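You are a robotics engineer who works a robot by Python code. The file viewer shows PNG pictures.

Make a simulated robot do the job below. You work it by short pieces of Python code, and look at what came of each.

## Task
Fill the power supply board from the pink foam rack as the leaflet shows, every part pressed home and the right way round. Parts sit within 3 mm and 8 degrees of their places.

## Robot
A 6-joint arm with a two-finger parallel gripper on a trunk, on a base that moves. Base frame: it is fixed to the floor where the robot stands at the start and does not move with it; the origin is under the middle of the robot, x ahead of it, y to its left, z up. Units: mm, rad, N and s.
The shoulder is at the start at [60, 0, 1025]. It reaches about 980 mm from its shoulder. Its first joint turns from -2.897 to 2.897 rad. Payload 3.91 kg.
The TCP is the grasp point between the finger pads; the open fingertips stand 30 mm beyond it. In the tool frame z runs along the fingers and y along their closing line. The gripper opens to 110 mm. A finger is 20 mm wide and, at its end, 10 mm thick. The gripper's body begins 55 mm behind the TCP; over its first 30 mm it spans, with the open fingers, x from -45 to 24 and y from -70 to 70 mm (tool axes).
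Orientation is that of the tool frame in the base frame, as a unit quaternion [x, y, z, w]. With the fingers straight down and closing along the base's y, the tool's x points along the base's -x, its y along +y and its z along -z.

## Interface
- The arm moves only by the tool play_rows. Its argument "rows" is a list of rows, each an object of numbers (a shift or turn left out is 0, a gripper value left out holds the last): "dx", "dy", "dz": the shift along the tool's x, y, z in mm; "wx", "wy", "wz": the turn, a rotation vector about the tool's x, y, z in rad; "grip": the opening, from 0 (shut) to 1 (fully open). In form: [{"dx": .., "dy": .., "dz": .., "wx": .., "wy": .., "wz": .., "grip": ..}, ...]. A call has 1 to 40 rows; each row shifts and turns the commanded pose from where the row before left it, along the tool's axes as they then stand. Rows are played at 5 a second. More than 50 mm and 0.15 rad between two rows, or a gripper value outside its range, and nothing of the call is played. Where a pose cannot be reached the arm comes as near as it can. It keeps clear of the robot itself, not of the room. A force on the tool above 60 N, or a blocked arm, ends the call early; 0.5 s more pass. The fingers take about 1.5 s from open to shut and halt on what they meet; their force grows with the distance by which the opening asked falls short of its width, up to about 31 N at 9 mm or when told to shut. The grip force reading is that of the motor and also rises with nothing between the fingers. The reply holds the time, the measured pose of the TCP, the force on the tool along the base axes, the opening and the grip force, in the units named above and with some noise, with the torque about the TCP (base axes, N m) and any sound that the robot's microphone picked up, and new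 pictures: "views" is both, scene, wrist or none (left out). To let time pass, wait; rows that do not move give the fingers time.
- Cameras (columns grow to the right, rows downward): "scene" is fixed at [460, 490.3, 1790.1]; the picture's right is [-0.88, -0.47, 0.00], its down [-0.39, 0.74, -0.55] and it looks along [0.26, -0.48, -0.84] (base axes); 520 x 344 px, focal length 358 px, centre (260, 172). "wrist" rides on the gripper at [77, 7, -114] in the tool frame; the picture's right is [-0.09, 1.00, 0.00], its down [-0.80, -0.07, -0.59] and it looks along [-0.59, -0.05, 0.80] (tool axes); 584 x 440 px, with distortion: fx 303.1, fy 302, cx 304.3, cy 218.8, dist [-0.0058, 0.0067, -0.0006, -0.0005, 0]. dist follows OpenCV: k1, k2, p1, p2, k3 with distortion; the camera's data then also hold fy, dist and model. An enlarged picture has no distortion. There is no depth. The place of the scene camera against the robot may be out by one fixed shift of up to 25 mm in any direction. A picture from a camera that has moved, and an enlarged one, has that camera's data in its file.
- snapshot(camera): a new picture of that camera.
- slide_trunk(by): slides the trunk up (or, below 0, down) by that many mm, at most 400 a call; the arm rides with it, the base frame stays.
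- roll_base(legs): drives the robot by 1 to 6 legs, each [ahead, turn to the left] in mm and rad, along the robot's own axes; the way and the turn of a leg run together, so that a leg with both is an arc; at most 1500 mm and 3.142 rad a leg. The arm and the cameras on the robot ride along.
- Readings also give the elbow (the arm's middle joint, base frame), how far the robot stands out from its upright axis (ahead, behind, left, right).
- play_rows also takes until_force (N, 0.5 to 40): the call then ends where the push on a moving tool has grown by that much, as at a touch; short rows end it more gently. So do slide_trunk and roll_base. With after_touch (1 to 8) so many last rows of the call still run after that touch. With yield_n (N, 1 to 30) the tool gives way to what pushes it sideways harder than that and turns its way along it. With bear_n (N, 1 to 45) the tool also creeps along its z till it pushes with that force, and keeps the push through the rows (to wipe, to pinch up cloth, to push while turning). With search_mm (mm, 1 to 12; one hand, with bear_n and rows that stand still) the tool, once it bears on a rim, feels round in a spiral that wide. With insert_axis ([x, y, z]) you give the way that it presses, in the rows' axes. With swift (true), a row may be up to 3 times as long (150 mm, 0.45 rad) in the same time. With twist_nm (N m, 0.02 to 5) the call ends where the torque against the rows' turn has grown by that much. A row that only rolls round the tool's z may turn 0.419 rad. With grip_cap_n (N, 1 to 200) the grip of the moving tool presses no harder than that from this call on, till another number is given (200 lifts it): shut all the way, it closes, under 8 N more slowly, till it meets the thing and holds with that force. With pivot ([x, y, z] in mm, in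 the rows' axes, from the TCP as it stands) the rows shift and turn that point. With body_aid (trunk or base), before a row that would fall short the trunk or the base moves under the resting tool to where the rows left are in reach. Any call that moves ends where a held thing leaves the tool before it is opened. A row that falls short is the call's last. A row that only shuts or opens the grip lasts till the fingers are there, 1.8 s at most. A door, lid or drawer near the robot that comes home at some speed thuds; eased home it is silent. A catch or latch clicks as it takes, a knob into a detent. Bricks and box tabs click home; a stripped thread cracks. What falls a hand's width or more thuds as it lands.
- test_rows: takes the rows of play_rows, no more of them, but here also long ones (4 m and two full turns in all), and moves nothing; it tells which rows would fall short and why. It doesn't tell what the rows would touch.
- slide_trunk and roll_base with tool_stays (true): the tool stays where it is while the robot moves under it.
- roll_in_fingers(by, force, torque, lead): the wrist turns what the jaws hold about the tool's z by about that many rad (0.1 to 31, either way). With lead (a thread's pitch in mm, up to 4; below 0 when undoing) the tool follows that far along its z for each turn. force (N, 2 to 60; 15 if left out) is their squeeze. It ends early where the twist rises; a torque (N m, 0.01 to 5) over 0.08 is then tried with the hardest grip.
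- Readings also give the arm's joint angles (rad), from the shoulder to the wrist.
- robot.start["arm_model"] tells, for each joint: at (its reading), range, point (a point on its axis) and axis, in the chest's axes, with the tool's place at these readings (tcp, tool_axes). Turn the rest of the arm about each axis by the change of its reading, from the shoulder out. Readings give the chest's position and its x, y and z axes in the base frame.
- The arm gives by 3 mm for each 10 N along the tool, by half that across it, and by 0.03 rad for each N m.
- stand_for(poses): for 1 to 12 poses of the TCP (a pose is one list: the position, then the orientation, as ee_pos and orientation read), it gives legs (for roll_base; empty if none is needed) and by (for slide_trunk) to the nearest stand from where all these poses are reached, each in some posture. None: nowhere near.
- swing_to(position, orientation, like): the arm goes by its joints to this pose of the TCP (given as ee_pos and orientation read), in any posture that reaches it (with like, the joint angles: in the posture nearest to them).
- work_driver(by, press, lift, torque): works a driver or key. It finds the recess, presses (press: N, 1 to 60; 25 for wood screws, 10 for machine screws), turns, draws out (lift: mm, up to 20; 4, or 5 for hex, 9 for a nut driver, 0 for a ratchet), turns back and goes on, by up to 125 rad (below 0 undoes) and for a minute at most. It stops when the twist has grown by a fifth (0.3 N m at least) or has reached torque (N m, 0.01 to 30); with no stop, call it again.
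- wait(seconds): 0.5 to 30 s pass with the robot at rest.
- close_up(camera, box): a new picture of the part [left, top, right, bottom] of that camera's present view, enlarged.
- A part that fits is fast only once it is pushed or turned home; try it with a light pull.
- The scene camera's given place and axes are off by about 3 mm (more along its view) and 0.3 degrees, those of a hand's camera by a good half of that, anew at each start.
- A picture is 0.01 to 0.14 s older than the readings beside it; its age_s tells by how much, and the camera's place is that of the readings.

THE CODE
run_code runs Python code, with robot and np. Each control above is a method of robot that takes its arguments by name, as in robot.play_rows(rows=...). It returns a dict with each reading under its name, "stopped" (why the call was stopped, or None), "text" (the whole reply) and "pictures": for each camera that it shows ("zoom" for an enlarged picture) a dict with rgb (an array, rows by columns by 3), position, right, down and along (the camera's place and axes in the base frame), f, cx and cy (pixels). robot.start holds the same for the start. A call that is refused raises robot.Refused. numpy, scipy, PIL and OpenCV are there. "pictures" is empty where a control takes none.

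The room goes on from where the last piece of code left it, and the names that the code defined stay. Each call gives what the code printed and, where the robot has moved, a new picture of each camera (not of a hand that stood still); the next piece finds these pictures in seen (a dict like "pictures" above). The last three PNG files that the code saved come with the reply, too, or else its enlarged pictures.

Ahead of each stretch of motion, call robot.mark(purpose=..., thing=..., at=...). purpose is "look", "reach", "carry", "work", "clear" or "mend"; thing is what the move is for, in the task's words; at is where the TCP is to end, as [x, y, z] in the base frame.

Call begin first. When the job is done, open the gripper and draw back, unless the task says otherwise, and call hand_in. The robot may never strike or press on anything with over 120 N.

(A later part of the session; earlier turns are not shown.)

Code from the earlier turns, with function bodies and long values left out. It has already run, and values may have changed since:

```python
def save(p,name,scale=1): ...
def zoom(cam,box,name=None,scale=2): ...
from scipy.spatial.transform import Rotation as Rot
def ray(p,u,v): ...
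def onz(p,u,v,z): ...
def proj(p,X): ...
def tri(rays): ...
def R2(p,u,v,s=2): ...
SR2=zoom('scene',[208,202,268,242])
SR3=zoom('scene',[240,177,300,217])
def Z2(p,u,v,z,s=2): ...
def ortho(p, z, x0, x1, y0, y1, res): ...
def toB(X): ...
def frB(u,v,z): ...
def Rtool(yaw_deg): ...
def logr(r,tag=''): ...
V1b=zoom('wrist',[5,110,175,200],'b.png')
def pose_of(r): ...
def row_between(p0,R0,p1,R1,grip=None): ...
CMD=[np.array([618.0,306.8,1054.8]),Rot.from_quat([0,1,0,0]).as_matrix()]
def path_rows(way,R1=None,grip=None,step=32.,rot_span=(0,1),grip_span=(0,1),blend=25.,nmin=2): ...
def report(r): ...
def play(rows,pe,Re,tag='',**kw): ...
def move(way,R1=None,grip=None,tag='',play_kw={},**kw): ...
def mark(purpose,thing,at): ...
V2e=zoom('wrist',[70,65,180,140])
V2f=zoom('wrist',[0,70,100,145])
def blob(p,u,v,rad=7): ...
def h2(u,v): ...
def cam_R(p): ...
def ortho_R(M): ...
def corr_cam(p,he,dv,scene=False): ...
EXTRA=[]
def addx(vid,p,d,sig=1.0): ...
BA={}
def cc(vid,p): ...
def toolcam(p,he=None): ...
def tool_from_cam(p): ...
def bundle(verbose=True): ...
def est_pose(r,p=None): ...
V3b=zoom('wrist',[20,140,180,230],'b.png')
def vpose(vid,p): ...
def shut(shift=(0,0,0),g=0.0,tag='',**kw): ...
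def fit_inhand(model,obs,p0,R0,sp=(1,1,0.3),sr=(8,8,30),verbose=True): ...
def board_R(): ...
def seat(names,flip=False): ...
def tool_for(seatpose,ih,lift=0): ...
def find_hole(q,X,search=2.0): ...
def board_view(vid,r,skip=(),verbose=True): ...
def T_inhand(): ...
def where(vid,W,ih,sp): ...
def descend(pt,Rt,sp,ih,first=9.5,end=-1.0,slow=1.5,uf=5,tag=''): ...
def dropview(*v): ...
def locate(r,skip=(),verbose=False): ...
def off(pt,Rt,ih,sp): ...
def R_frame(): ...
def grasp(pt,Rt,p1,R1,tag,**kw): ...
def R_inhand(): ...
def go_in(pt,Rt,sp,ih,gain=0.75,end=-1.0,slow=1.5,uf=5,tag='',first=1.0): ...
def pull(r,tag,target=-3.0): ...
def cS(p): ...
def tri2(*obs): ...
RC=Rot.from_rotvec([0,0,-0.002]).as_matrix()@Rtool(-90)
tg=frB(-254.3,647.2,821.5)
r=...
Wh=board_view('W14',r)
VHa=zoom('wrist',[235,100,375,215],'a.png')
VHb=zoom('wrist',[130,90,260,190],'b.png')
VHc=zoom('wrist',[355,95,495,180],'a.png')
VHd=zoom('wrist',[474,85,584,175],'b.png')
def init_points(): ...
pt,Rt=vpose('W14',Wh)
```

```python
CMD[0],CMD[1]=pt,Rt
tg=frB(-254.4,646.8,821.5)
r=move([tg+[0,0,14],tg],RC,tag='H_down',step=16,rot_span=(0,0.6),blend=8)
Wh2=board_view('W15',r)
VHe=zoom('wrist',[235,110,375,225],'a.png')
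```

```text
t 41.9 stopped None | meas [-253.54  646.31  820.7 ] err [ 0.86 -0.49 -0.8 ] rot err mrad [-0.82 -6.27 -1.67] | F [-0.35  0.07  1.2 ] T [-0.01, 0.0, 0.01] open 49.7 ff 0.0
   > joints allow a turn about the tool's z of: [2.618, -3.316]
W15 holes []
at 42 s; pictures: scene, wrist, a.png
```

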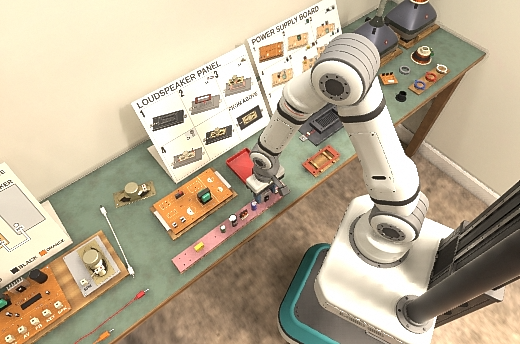

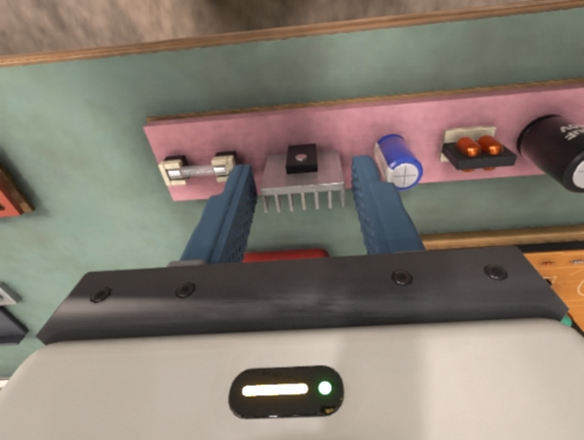

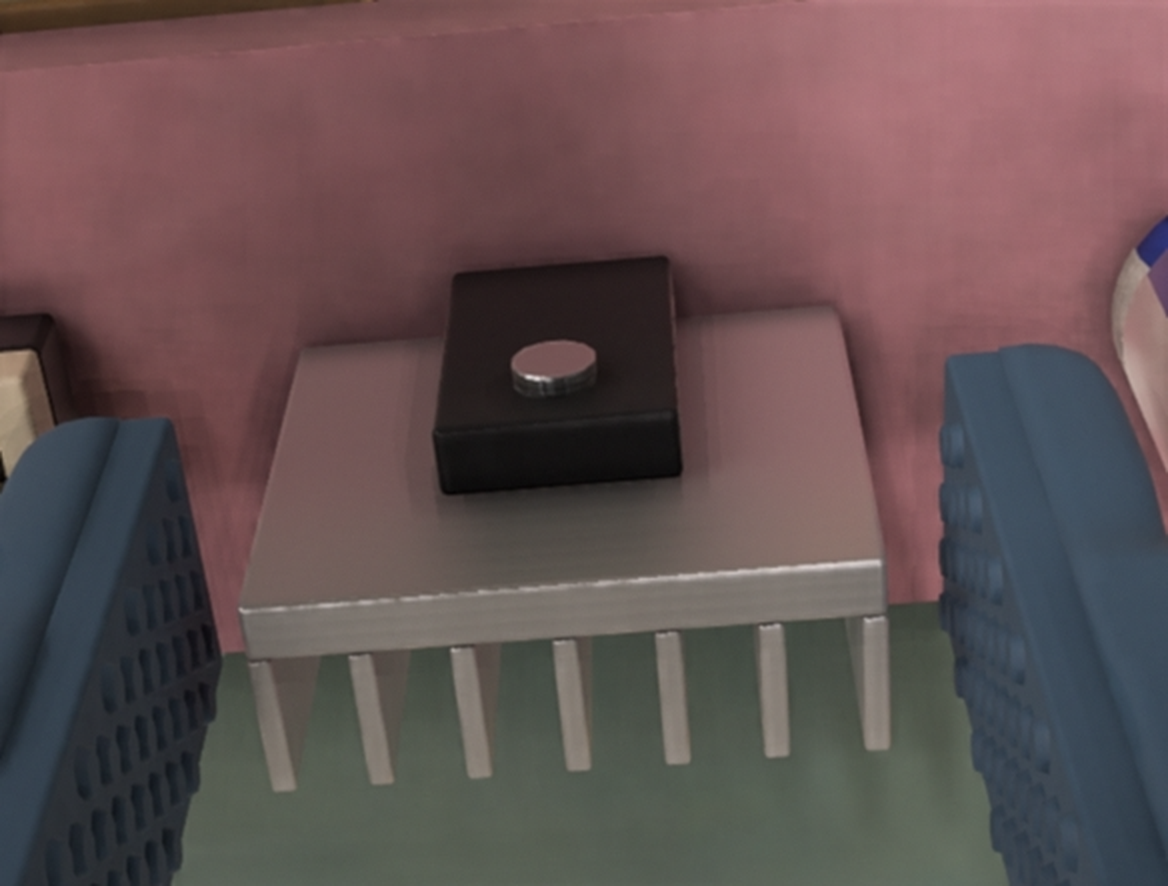

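```python
addx('W15',VHe,dict(HTR=(238,607),HTL=(884,559),HFR=(273,792),HFL=(891,749),HBR=(300,347),HBL=(837,306),QBR=(453,273),QBL=(669,256),QTR=(432,431),QTL=(678,411)),1.0)
VHf=zoom('wrist',[135,105,255,205]); VHg=zoom('wrist',[365,110,525,200])
bundle()
pt,Rt=vpose('W15',Wh2); print(toB(pt),toB(Rot.from_matrix(Rt@Rtool(-90).T).as_rotvec())*1000)
def H_frame():
    H=BA['H']; ks=('HTR','HTL','HFR','HFL','HBR','HBL','QBR','QBL','QTR','QTL')
    c=np.mean([H[k] for k in ks[:4]],0); c[2]=BA['zb']-9.35
    d=H['HTR']-H['HTL']+H['HFR']-H['HFL']; d[2]=0; d/=np.linalg.norm(d)
    Rp=np.c_[d,np.cross([0,0,1],d),[0,0,1]]
    return c,Rp,{k:Rp.T@(H[k]-c) for k in ks}
c,Rp,mH=H_frame(); print(toB(c),Rt.T@(c+[0,0,28]-pt),{k:np.round(v,2).tolist() for k,v in mH.items()})
y=(Rt.T@(c+[0,0,28]-pt))[1]
CMD[0],CMD[1]=pt,Rt
r=shut((0,0.8*y,0),tag='H_shut')
Wh3=board_view('W16',r); VHh=zoom('wrist',[235,110,375,225],'a.png')
mark('carry','heat sink',seat(('h1','h2'))[0]+[0,0,49])
r=move([CMD[0]+[0,0,48]],tag='H_lift',step=17)
VHi=zoom('wrist',[235,110,375,225],'b.png'); rlift=r
VHj=zoom('wrist',[240,80,360,170],'c.png')
```

```text
cost 82.6 n 619 scene [-3.76  6.15  0.34  0.81  9.79 -3.4 ] he [ 0.94 -1.92  2.29  0.97  0.41 -0.05] +- [0.12 0.16 0.34 0.81 0.73 0.82] zb 781.21 +- 0.36 pad [0.71 0.29]
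{'W15': [-0.6, -0.5, 0.3, -0.6, -0.1, -0.1], 'W2': [-0.0, 0.4, -0.9, -0.5, 0.3, -0.8], 'W3': [0.4, 1.2, -0.1, 0.3, -0.3, 0.6], 'W6': [-0.0, 0.6, -0.4, -1.7, -1.2, 0.8], 'W7': [0.3, -0.5, -0.6, 0.2, -0.3, -0.6], 'W8': [0.0, -0.5, -0.0, -1.9, -0.2, -0.0]}
big residuals [('W1', 'RFR', [-1.2, 0.6]), ('S', 'TBL', [0.1, 1.4]), ('W3', 'TBR', [0.4, 1.2]), ('W1', 'QTR', [0.0, -1.4]), ('W1', 'KFL', [-1.9, 2.0]), ('S', 'QTL', [-0.5, -1.2]), ('W2', 'KFL', [0.5, -1.3]), ('F', (52.1, -10, -1), [1.5, -0.9]), ('F', (52.1, 10, 1), [-1.5, 0.8])]
[-254.47  646.2   820.48] [-1.89 -6.33 -4.08]
[-254.42  647.62  771.86] [-1.46  0.08 20.62] {'HTR': [19.85, -6.71, 36.71], 'HTL': [-19.83, -6.73, 36.81], 'HFR': [19.89, 6.71, 37.39], 'HFL': [-19.91, 6.73, 37.58], 'HBR': [19.89, -6.79, -1.2], 'HBL': [-19.9, -7.1, 0.39], 'QBR': [7.91, -11.3, -1.74], 'QBL': [-7.91, -11.92, 0.08], 'QTR': [7.81, -11.75, 24.79], 'QTL': [-7.92, -11.62, 24.45]}
t 42.6 stopped None | meas [-253.67  646.36  820.3 ] err [ 0.8   0.17 -0.18] rot err mrad [1.08 0.06 0.41] | F [ 0.21 -0.24 -0.1 ] T [0.01, -0.01, 0.03] open 38.8 ff 31.1
   > mean force: [-0.3, 0.17, 0.33]
   > joints allow a turn about the tool's z of: [2.618, -3.316]
W16 holes []
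t 43.8 stopped None | meas [-253.68  647.44  870.9 ] err [0.8  1.24 2.42] rot err mrad [1.08 0.06 0.41] | F [-0.09 -0.58  0.6 ] T [-0.03, -0.02, 0.0] open 38.8 ff 30.9
   > joints allow a turn about the tool's z of: [2.618, -3.316]
at 44 s; pictures: scene, wrist, a.png, b.png, c.png
```

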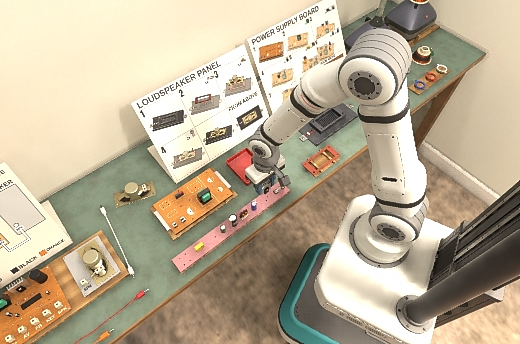

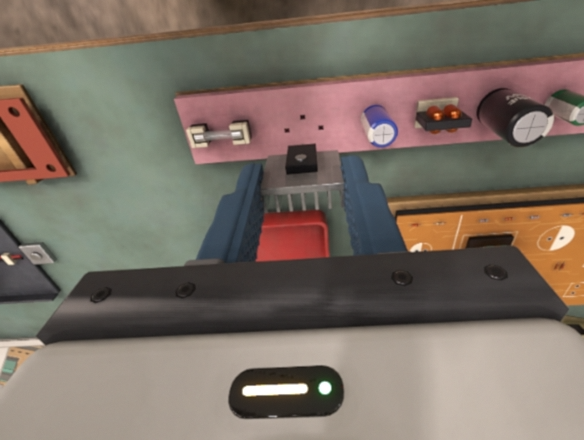

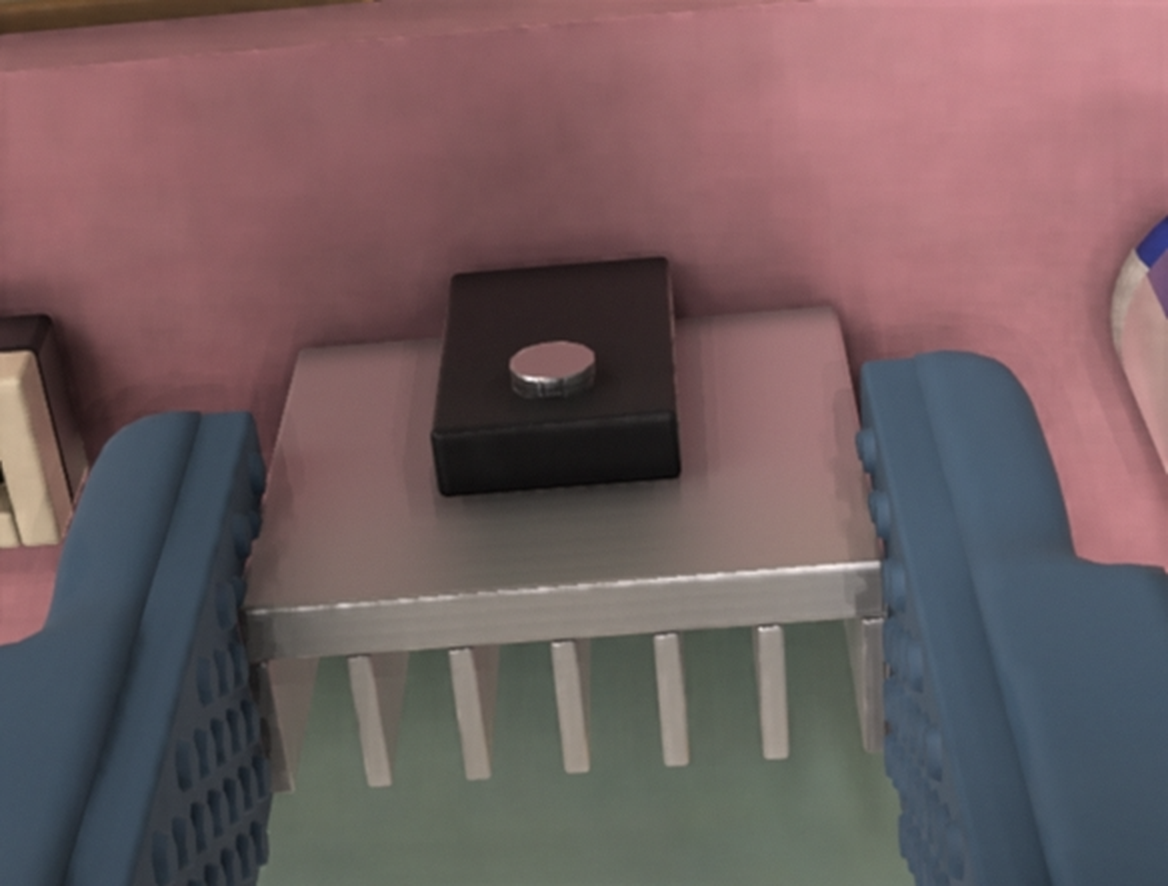

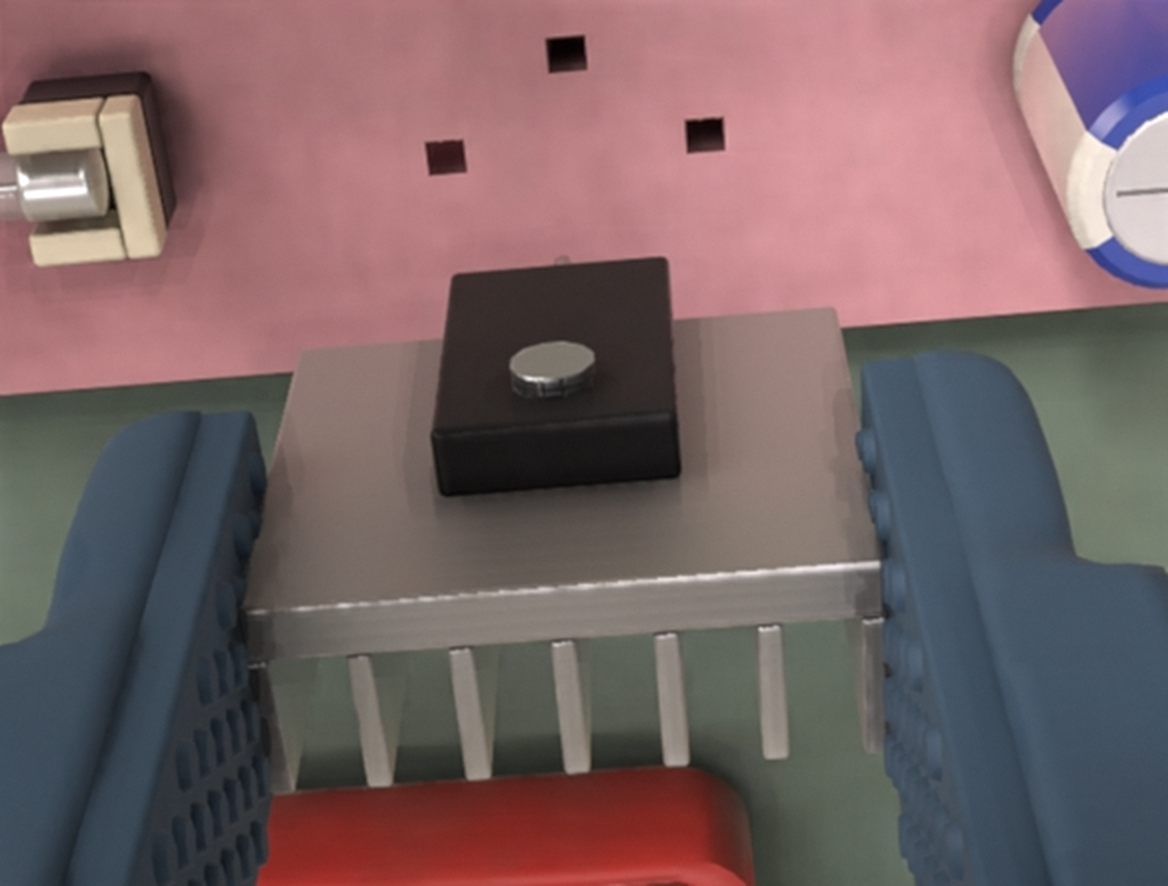

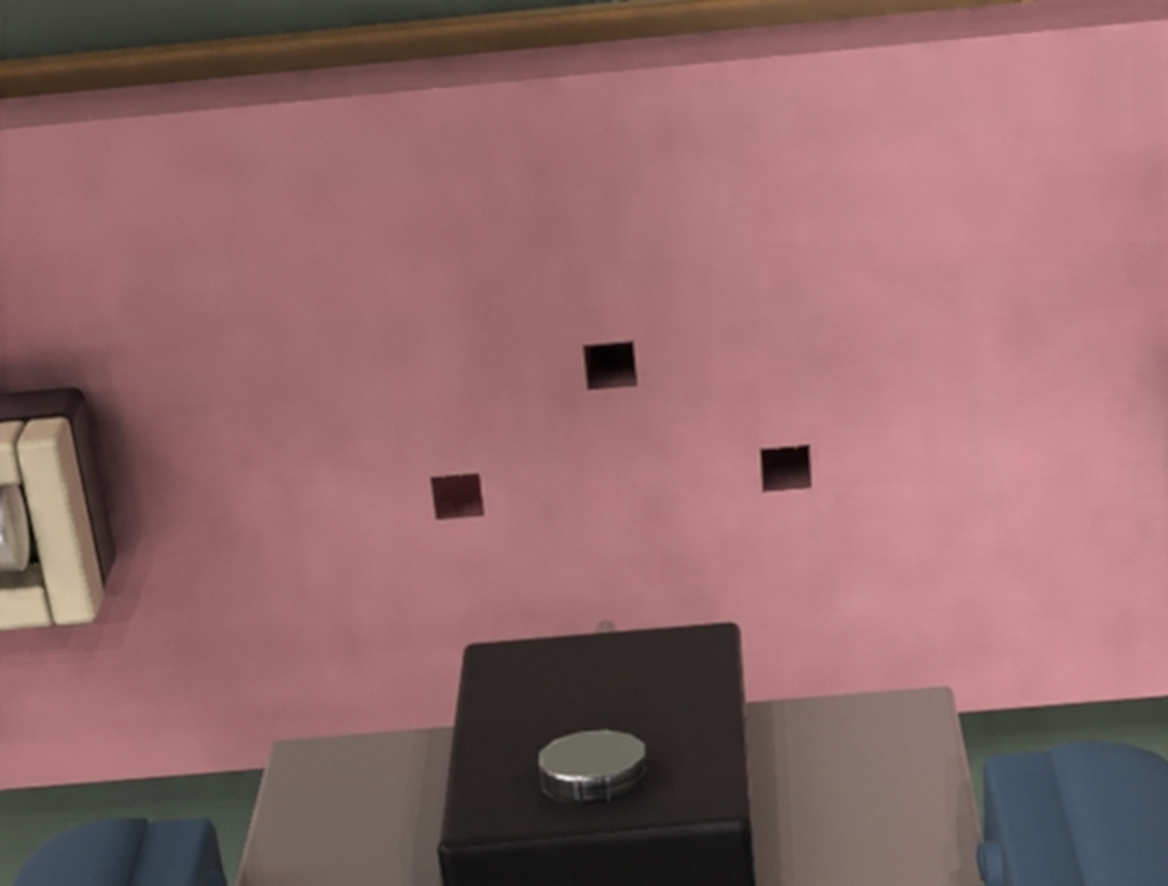

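```python
Wh4=board_view('W17',rlift)
VHk=zoom('wrist',[165,80,265,170],'a.png'); VHl=zoom('wrist',[355,85,555,160],'b.png')
print(2*proj(cc('W17',VHk),[BA['H']['RKR'],BA['H']['RKRF']]))
print(2*proj(cc('W17',VHl),[BA['H'][k] for k in('BX','CX','KNR','KFR','KNL','KFL')]))
```

```text
W17 holes ['C1', 'C2']
[[177.89 182.81]
 [389.26 817.45]]
[[ 161.14  505.73]
 [1016.57  464.39]
 [ 408.08  434.9 ]
 [ 403.38  485.39]
 [ 678.51  411.47]
 [ 668.56  463.29]]
at 44 s; pictures: a.png, b.png
```

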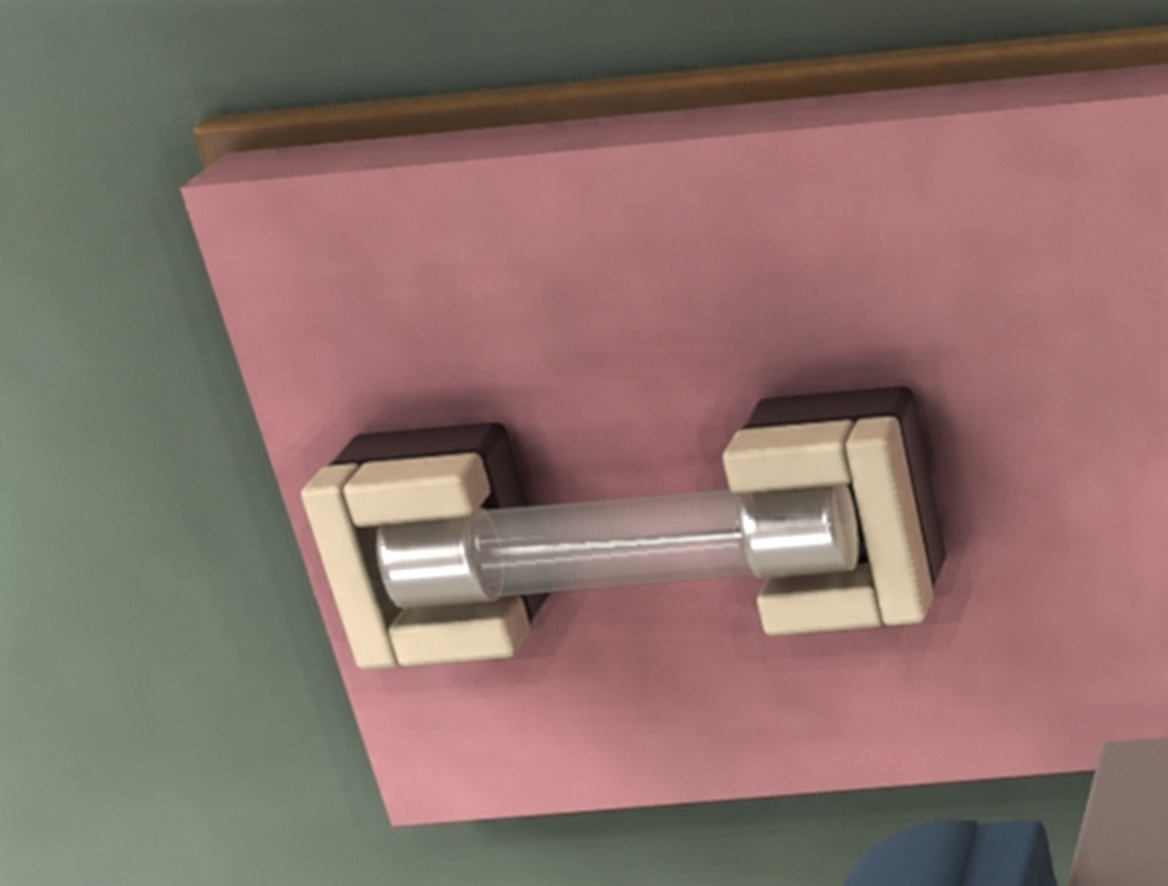

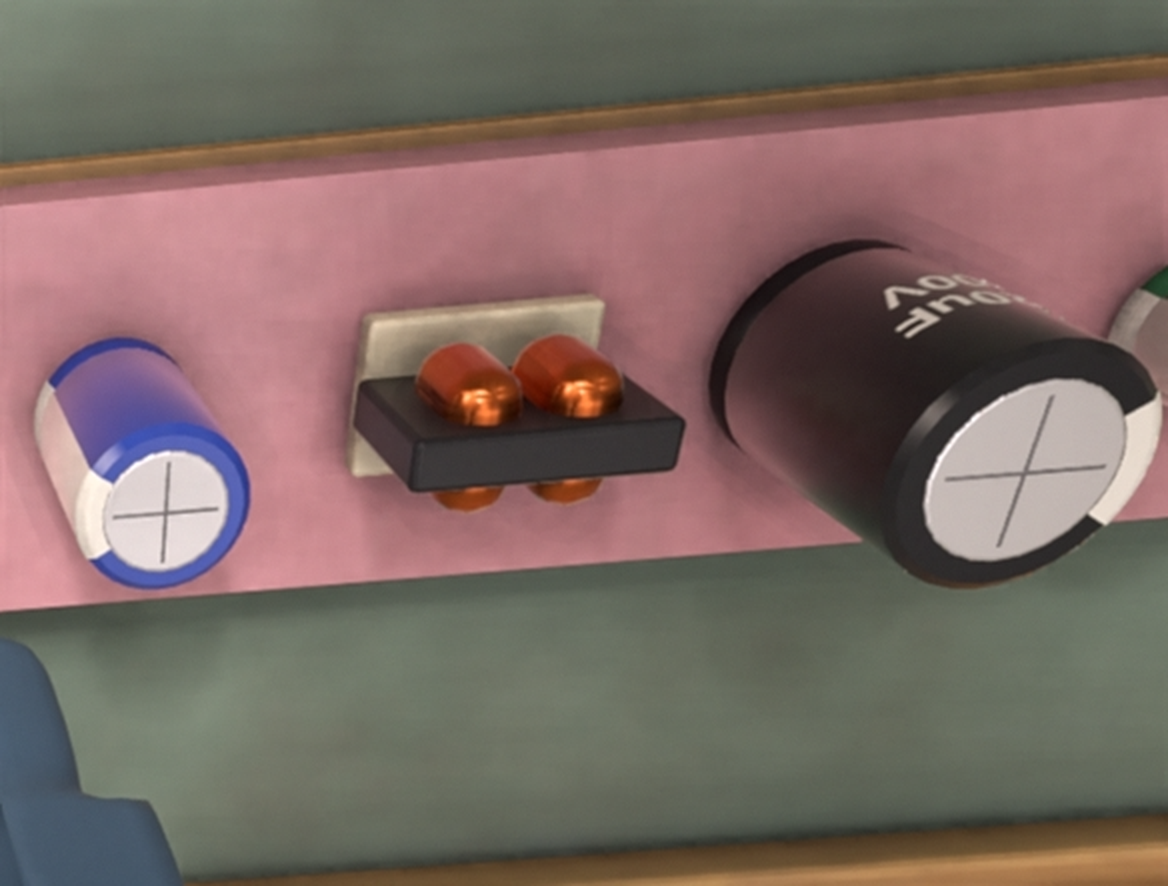

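```python
addx('W17',VHk,dict(RKR=(181,189),RKRF=(391,826)),1.0)
addx('W17',VHl,dict(BX=(165,512),CX=(1026,472)),0.6)
addx('W17',VHl,dict(KNR=(412,441),KFR=(407,492),KNL=(686,418),KFL=(676,470)),1.2)
bundle()
c,Rp,mH=H_frame(); zf=c[2]-0.5
q=cc('W17',VHj)
fh=[Z2(q,*uv,zf) for uv in [(785.5,468.5),(457.5,496.5),(610,365)]]
print([toB(x) for x in fh],[Rp.T@(x-c) for x in fh], 'RK z',BA['H']['RKR'][2],BA['H']['RKRF'][2])
H=BA['H']; print([toB(H[k]) for k in('h1','h2','h3')])
```

```text
cost 88.2 n 651 scene [-3.61  6.31  0.7   0.71 10.06 -3.4 ] he [ 0.97 -1.89  2.28  1.16  0.25 -0.23] +- [0.12 0.16 0.34 0.81 0.71 0.79] zb 781.24 +- 0.36 pad [0.71 0.29]
{'W17': [-0.1, -0.0, -0.7, -1.6, 1.8, 0.7], 'W2': [-0.0, 0.4, -0.9, -0.5, 0.1, -0.9], 'W3': [0.4, 1.2, -0.1, 0.3, -0.3, 0.5], 'W6': [-0.0, 0.5, -0.3, -1.6, -1.3, 0.7], 'W7': [0.3, -0.5, -0.6, 0.3, -0.4, -0.6], 'W8': [0.0, -0.6, 0.0, -1.8, -0.3, -0.1]}
big residuals [('W1', 'RFR', [-1.2, 0.6]), ('S', 'TBL', [0.1, 1.3]), ('W3', 'TBR', [0.4, 1.2]), ('W1', 'QTR', [0.0, -1.5]), ('W1', 'KFL', [-1.9, 2.0]), ('S', 'QTL', [-0.5, -1.2]), ('W2', 'KFL', [0.5, -1.3]), ('F', (52.1, -10, -1), [1.5, -0.9]), ('F', (52.1, 10, 1), [-1.5, 0.8])]
[array([-266.3 ,  646.65,  771.39]), array([-242.32,  646.6 ,  771.39]), array([-254.32,  638.08,  771.39])] [array([-12.04,  -1.02,  -0.5 ]), array([11.93, -1.12, -0.5 ]), array([-0.09, -9.61, -0.5 ])] RK z 769.9414622044296 771.3089981068316
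[array([-416.12,  827.88,  781.24]), array([-392.12,  827.83,  781.24]), array([-404.14,  819.34,  781.24])]
at 44 s; pictures: none, as the robot has not moved
```

```python
def H_inhand(verbose=True):
    c,Rp,m=H_frame(); o=np.array([0,-1.0,0]); c=c+Rp@o; m={k:v-o for k,v in m.items()}
    pt,Rt=vpose('W15',Wh2)
    return fit_inhand(m,[(VHi,'HTL',(882,561)),(VHi,'HBR',(300,351)),(VHi,'HBL',(835,307)),(VHi,'QBR',(452,275)),(VHi,'QBL',(668,257)),(VHi,'QTR',(431,433)),(VHi,'QTL',(676,413))],Rt.T@(c-pt),Rt.T@Rp,sr=(6,2,10),verbose=verbose)
IH=H_inhand(); print(IH[0])
SP=('h1','h2')
pg,Rg=tool_for(seat(SP),IH,14); print(toB(pg),toB(Rot.from_matrix(Rg@Rtool(-90).T).as_rotvec())*1000)
CMD[0],CMD[1]=vpose('W17',Wh4)
mark('carry','heat sink',pg-[0,0,14])
a1=CMD[0]*0.8+pg*0.2; a1[2]=895; a2=np.r_[pg[:2],895]
r=move([a1,a2,pg],Rg,tag='H_hover',step=28,blend=24)
pt,Rt=locate(r); off(pt,Rt,IH,seat(SP))
VHm=zoom('wrist',[235,100,375,215],'a.png')
```

```text
in-hand change [-0.19 -0.07  0.03 -0.88  0.18 -4.53] res [ 0.4 -0.2  0.2 -0.7  0.4  0.2 -0.   0.2 -0.6  0.4 -0.2  0.4 -0.3 -0.3]
[-0.78  0.18 48.64]
[-404.3   827.16  843.88] [ -1.7   -7.28 -12.95]
t 47.0 stopped None | meas [-403.93  828.64  843.2 ] err [ 0.37  1.49 -0.68] rot err mrad [0.15 4.93 1.04] | F [-0.13  0.59 -0.5 ] T [0.0, 0.04, -0.02] open 38.8 ff 30.3
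   > joints allow a turn about the tool's z of: [2.443, -3.491]
holes 11 ['g1', 'g2', 'b1', 'b2', 'h3', 'ch1', 'ch2', 'ch3', 'y1', 'y2', 'ch4'] rms px 0.11 fix [ 0.4  -0.99  0.4  -2.76 -1.9  -0.01]
part vs seat [-0.38  1.55 13.03] rot mrad [-1.08  3.48 -0.31] | tool [-404.51  828.76  842.91] vs cmd [-0.21  1.6  -0.97] [-1.08  3.48 -0.31]
at 47 s; pictures: scene, wrist, a.png
```

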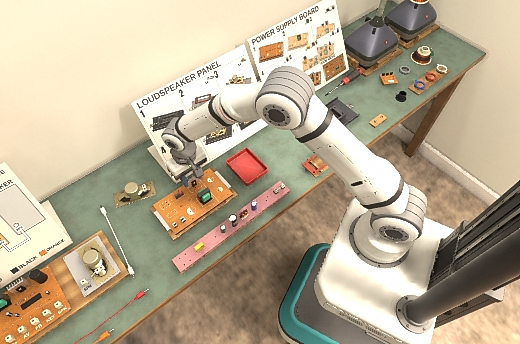

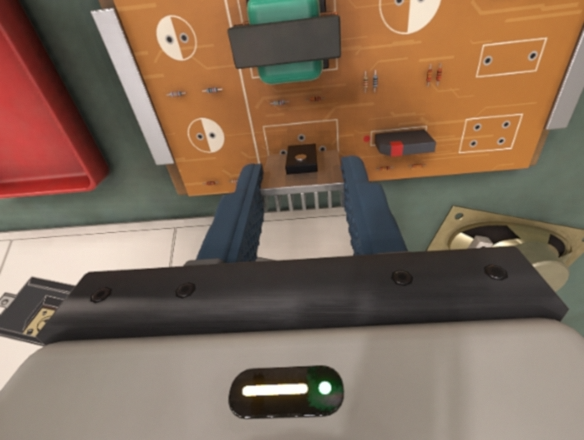

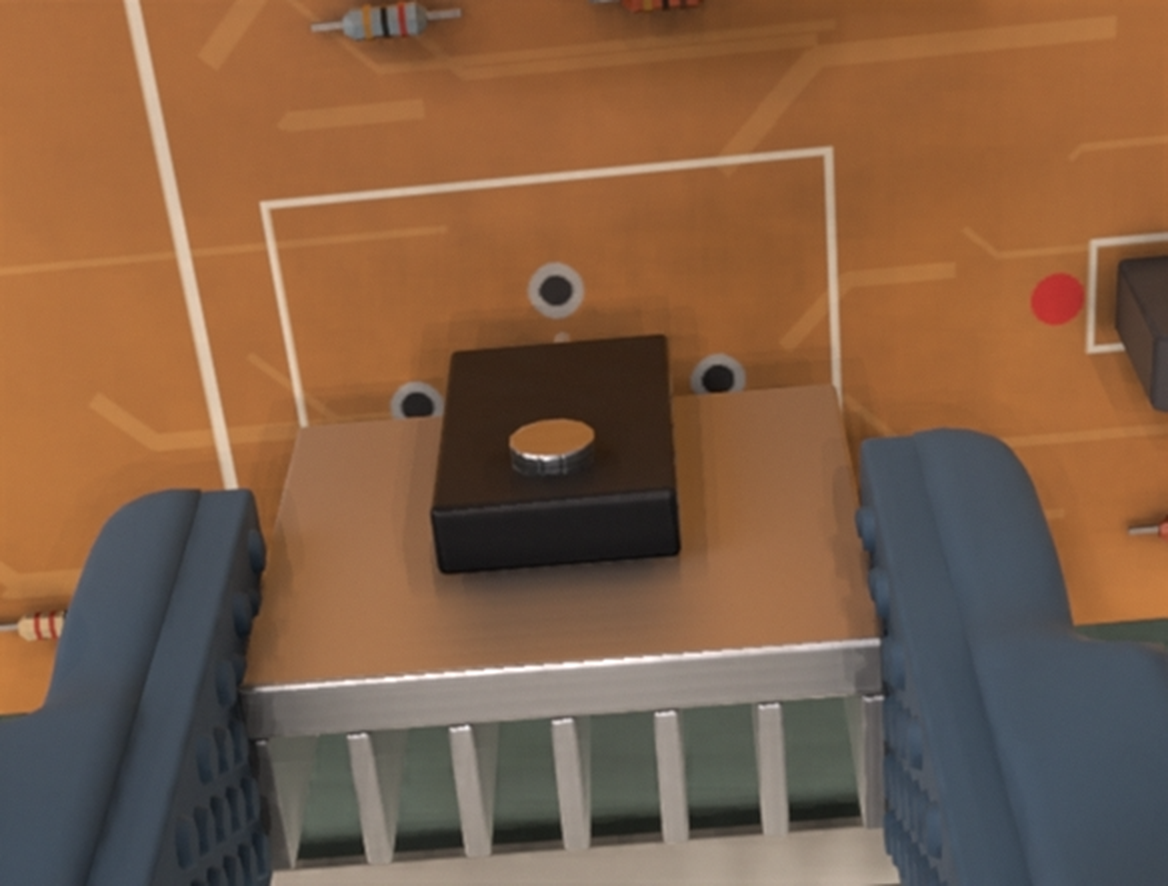

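```python
o,d=R2(toolcam(VHm,BA['he']),561,339); o=IH[1].T@(o-IH[0]); d=IH[1].T@d
print('pin tip',o+d*(-8.5-o[1])/d[1])
def lower(pt,Rt,sp,ih,h,gain=0.75,tag=''):
    CMD[0],CMD[1]=pt,Rt
    pg,Rg=tool_for(sp,ih,h)
    p1=pt+gain*(pg-pt); p1[2]=pg[2]
    R1=Rot.from_rotvec(gain*Rot.from_matrix(Rg@Rt.T).as_rotvec()).as_matrix()@Rt
    return move([p1],R1,tag=tag,step=4)
r=lower(pt,Rt,seat(SP),IH,9.0,tag='H_low')
pt,Rt=locate(r); off(pt,Rt,IH,seat(SP))
VHn=zoom('wrist',[235,100,375,215],'a.png')
```

```text
pin tip [ 0.1  -8.5  -7.13]
t 47.7 stopped None | meas [-403.38  827.03  838.2 ] err [ 0.97 -0.53 -0.68] rot err mrad [2.39 4.43 1.12] | F [-0.11  0.28  1.4 ] T [0.02, -0.04, 0.07] open 38.8 ff 31.3
   > joints allow a turn about the tool's z of: [2.443, -3.491]
holes 10 ['g1', 'g2', 'b1', 'b2', 'ch1', 'ch2', 'ch3', 'y1', 'y2', 'ch4'] rms px 0.14 fix [-0.33 -0.18  0.25 -3.45 -0.67 -1.  ]
part vs seat [0.04 0.11 8.45] rot mrad [1.19 4.19 0.72] | tool [-404.06  827.21  838.33] vs cmd [ 0.3  -0.35 -0.55] [1.46 3.32 0.8 ]
at 48 s; pictures: scene, wrist, a.png
```

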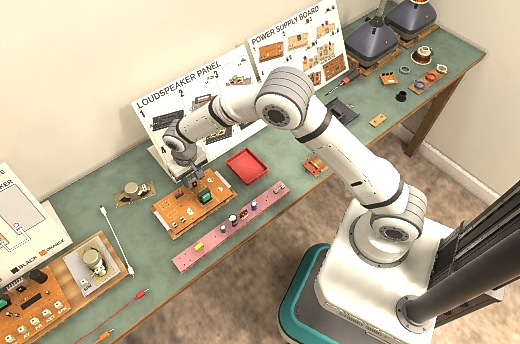

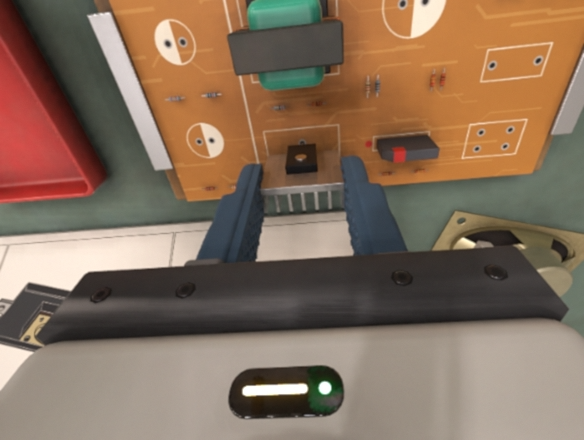

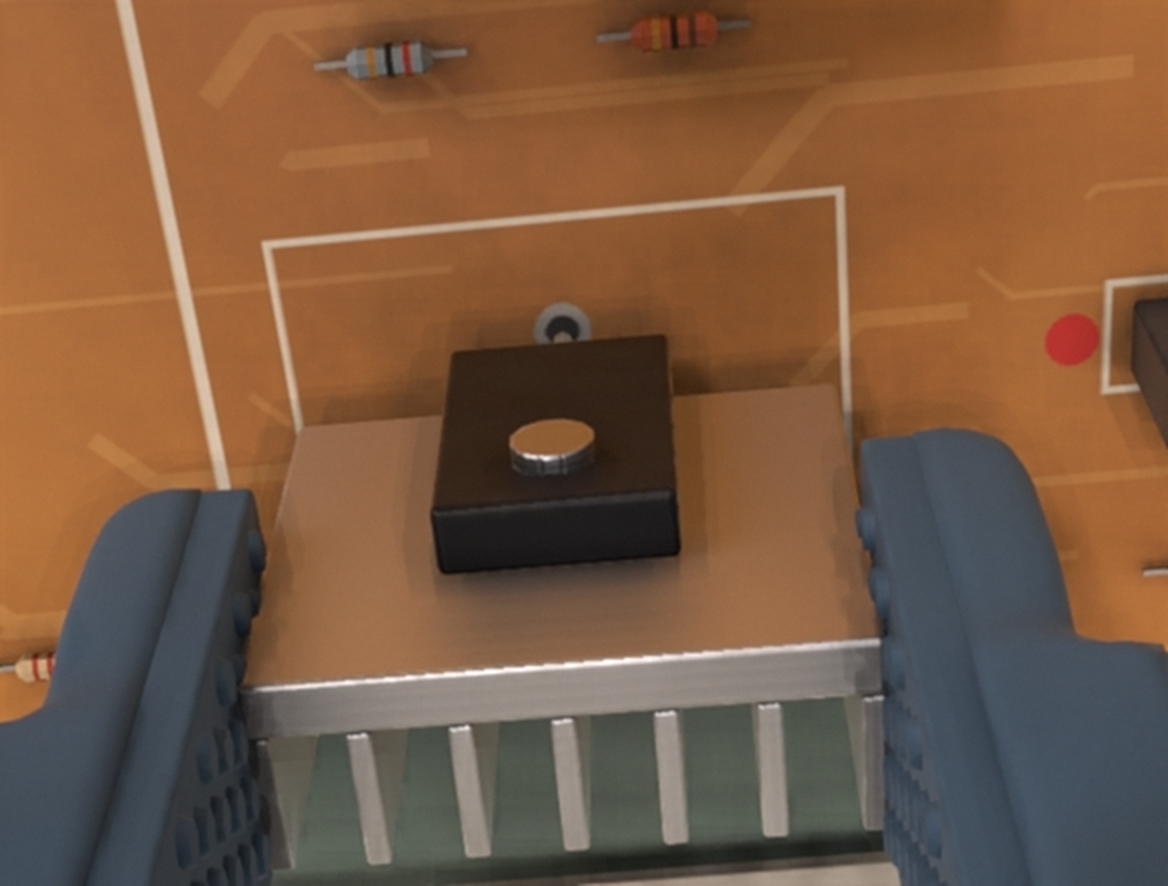

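```python
def press(pt,Rt,sp,ih,thing,tag,gain=0.6,N=16,n=7,skip=()):
    CMD[0],CMD[1]=pt,Rt
    mark('work',thing,tool_for(sp,ih,0)[0])
    e=pt+Rt@ih[0]-sp[0]; lat=-gain*np.r_[e[:2],0]; d=Rt.T@lat
    r=play([dict(dx=float(d[0]),dy=float(d[1]))]+[dict(dz=0.0)]*n,pt+lat,Rt,tag,bear_n=N)
    pt,Rt=locate(r,skip); off(pt,Rt,ih,sp); CMD[0],CMD[1]=pt,Rt
    h=(pt+Rt@ih[0]-sp[0])[2]
    return r,pt,Rt,h
r,pt,Rt,h=press(pt,Rt,seat(SP),IH,'heat sink','H_press')
VHo=zoom('wrist',[235,100,375,215],'a.png')
if 'snap' in r['text'] and h<1.2:
    r=pull(r,'H_pull',target=-4); pt,Rt=locate(r); off(pt,Rt,IH,seat(SP))
```

```text
t 49.5 stopped None | meas [-404.31  827.19  831.3 ] err [-0.23  0.05 -7.03] rot err mrad [ 3.63 -2.44  4.65] | F [-0.73  0.46 16.6 ] T [-0.03, 0.1, 0.16] open 38.8 ff 31.0
   > mean force: [1.18, 1.07, 10.34]
   > joints allow a turn about the tool's z of: [2.443, -3.491]
   > heard: snap
holes 10 ['g1', 'g2', 'b1', 'b2', 'ch1', 'ch2', 'ch3', 'y1', 'y2', 'ch4'] rms px 0.1 fix [-0.44  0.63  0.39 -3.38 -0.37 -0.28]
part vs seat [0.01 0.13 0.81] rot mrad [2.68 3.88 4.52] | tool [-404.11  827.16  830.69] vs cmd [-0.02  0.01 -7.64] [ 1.5  -0.31  3.8 ]
t 50.8 stopped None | meas [-404.37  827.06  831.4 ] err [-0.26 -0.09  0.71] rot err mrad [ 4.1  -1.75  0.85] | F [ 0.46  4.18 -5.1 ] T [-0.04, -0.2, 0.15] open 38.8 ff 30.6
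   > mean force: [3.71, -1.31, -5.67]
   > joints allow a turn about the tool's z of: [2.443, -3.491]
holes 10 ['g1', 'g2', 'b1', 'b2', 'ch1', 'ch2', 'ch3', 'y1', 'y2', 'ch4'] rms px 0.1 fix [-0.4   0.61  0.45 -3.38 -0.41 -0.21]
part vs seat [-0.    0.1   0.91] rot mrad [4.43 3.62 4.26] | tool [-404.13  827.04  830.78] vs cmd [-0.02 -0.12  0.09] [ 1.75 -0.26 -0.27]
at 51 s; pictures: scene, wrist, a.png
```

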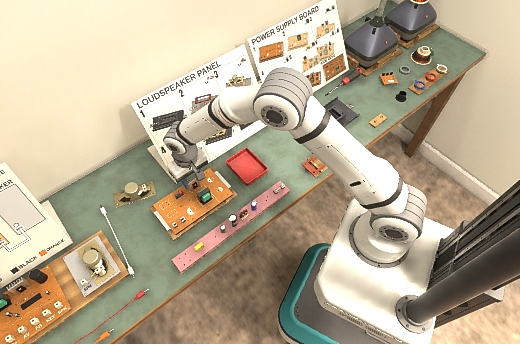

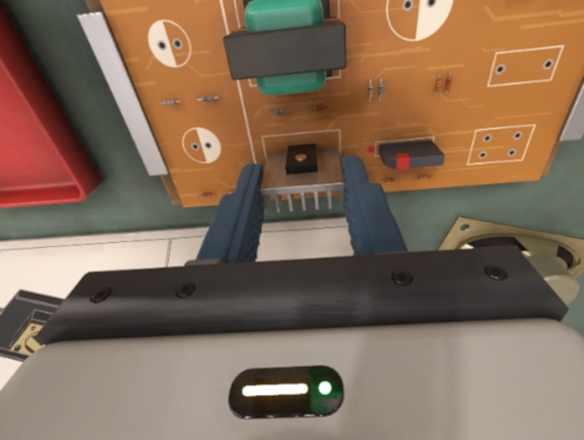

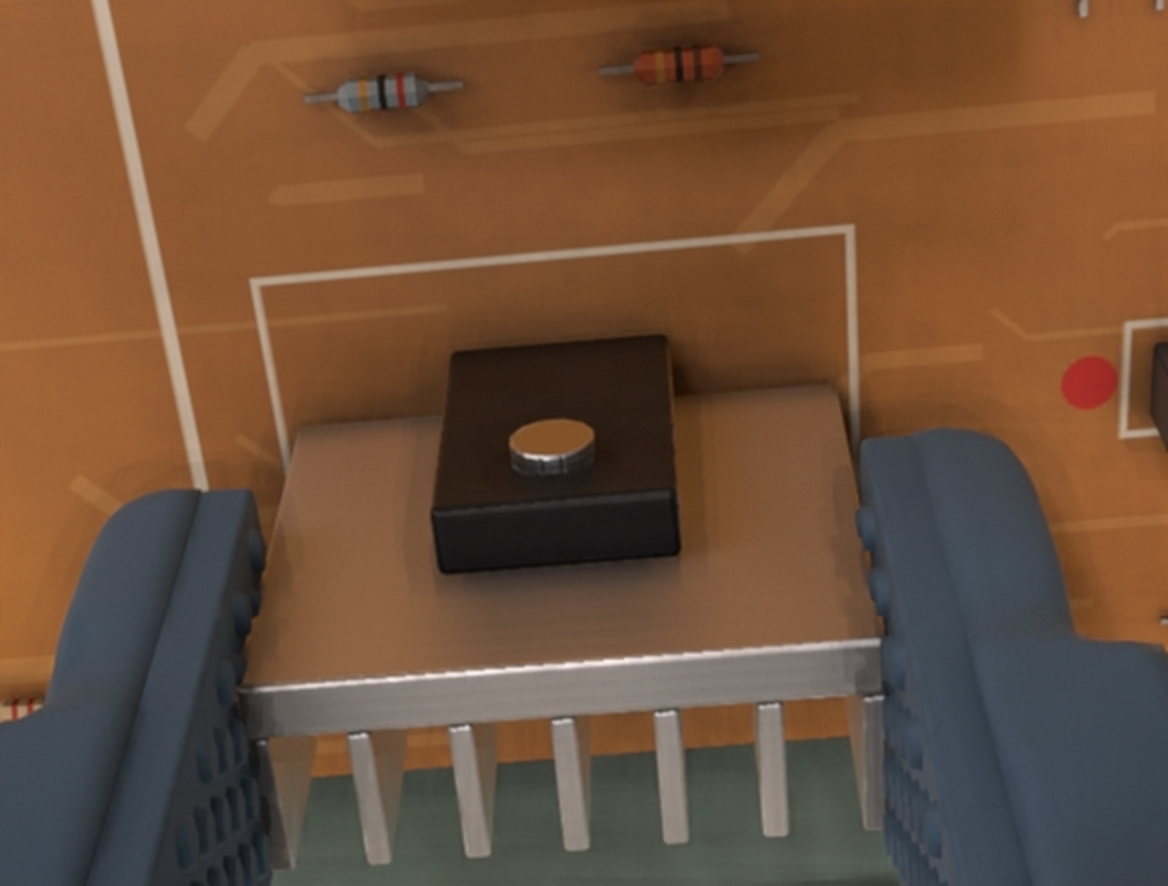

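```python
q=cc('W2',V2e); zc=BA['H']['CX'][2]
print('big cap radius',[np.linalg.norm(Z2(q,*uv,zc-1)[:2]-BA['H']['CX'][:2]) for uv in [(165,440),(260,351),(400,662),(497,560)]])
print('green radius',[np.linalg.norm(Z2(q,*uv,BA['H']['GX'][2]-1)[:2]-BA['H']['GX'][:2]) for uv in [(778,390),(850,320),(905,516),(976,440)]])
def release(pt,Rt,op,thing,tag,skip=()):
    CMD[0],CMD[1]=pt,Rt
    mark('clear',thing,pt+[0,0,45])
    r=play([dict(grip=op/110)],CMD[0],CMD[1],tag)
    pt,Rt=locate(r,skip); CMD[0],CMD[1]=pt,Rt; return pt,Rt
pt,Rt=release(pt,Rt,50,'heat sink','H_open')
RA=Rot.from_rotvec([0,0,-0.003]).as_matrix()@Rtool(0)
tg=np.r_[BA['H']['CX'][:2],820.0]
mark('reach','big black capacitor',tg)
r=move([np.r_[pt[:2],884],np.r_[tg[:2],880],tg],RA,grip=38/110,tag='C_reach',step=27,rot_span=(0.18,0.82),grip_span=(0.3,1),blend=24)
Wc=board_view('W18',r)
VCa=zoom('wrist',[235,120,375,235],'a.png')
VCb=zoom('wrist',[230,10,370,125],'b.png')
```

```text
big cap radius [np.float64(12.229511552455069), np.float64(12.431732004809685), np.float64(12.26363565004651), np.float64(12.842084452452383)]
green radius [np.float64(8.005960180514405), np.float64(7.939333400623107), np.float64(7.900137008455473), np.float64(7.95343224599195)]
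t 52.6 stopped None | meas [-404.31  827.19  831.1 ] err [-0.19  0.15  0.32] rot err mrad [-0.37  2.05  3.08] | F [-0.65  0.27 -0.3 ] T [0.0, -0.02, -0.01] open 50.0 ff 0.0
   > mean force: [-0.32, 0.24, -0.1]
   > joints allow a turn about the tool's z of: [2.443, -3.491]
holes 10 ['g1', 'g2', 'b1', 'b2', 'ch1', 'ch2', 'ch3', 'y1', 'y2', 'ch4'] rms px 0.09 fix [-0.06 -0.87 -0.47 -1.56  0.33 -1.21]
t 56.6 stopped None | meas [-385.54  641.13  824.5 ] err [-1.07 -1.59  4.5 ] rot err mrad [-5.59 -8.29 -7.2 ] | F [-0.5  -0.63 -0.1 ] T [0.01, -0.02, 0.02] open 38.0 ff 0.1
   > joints allow a turn about the tool's z of: [3.84, -2.094]
W18 holes ['g1', 'g2']
at 57 s; pictures: scene, wrist, a.png, b.png
```

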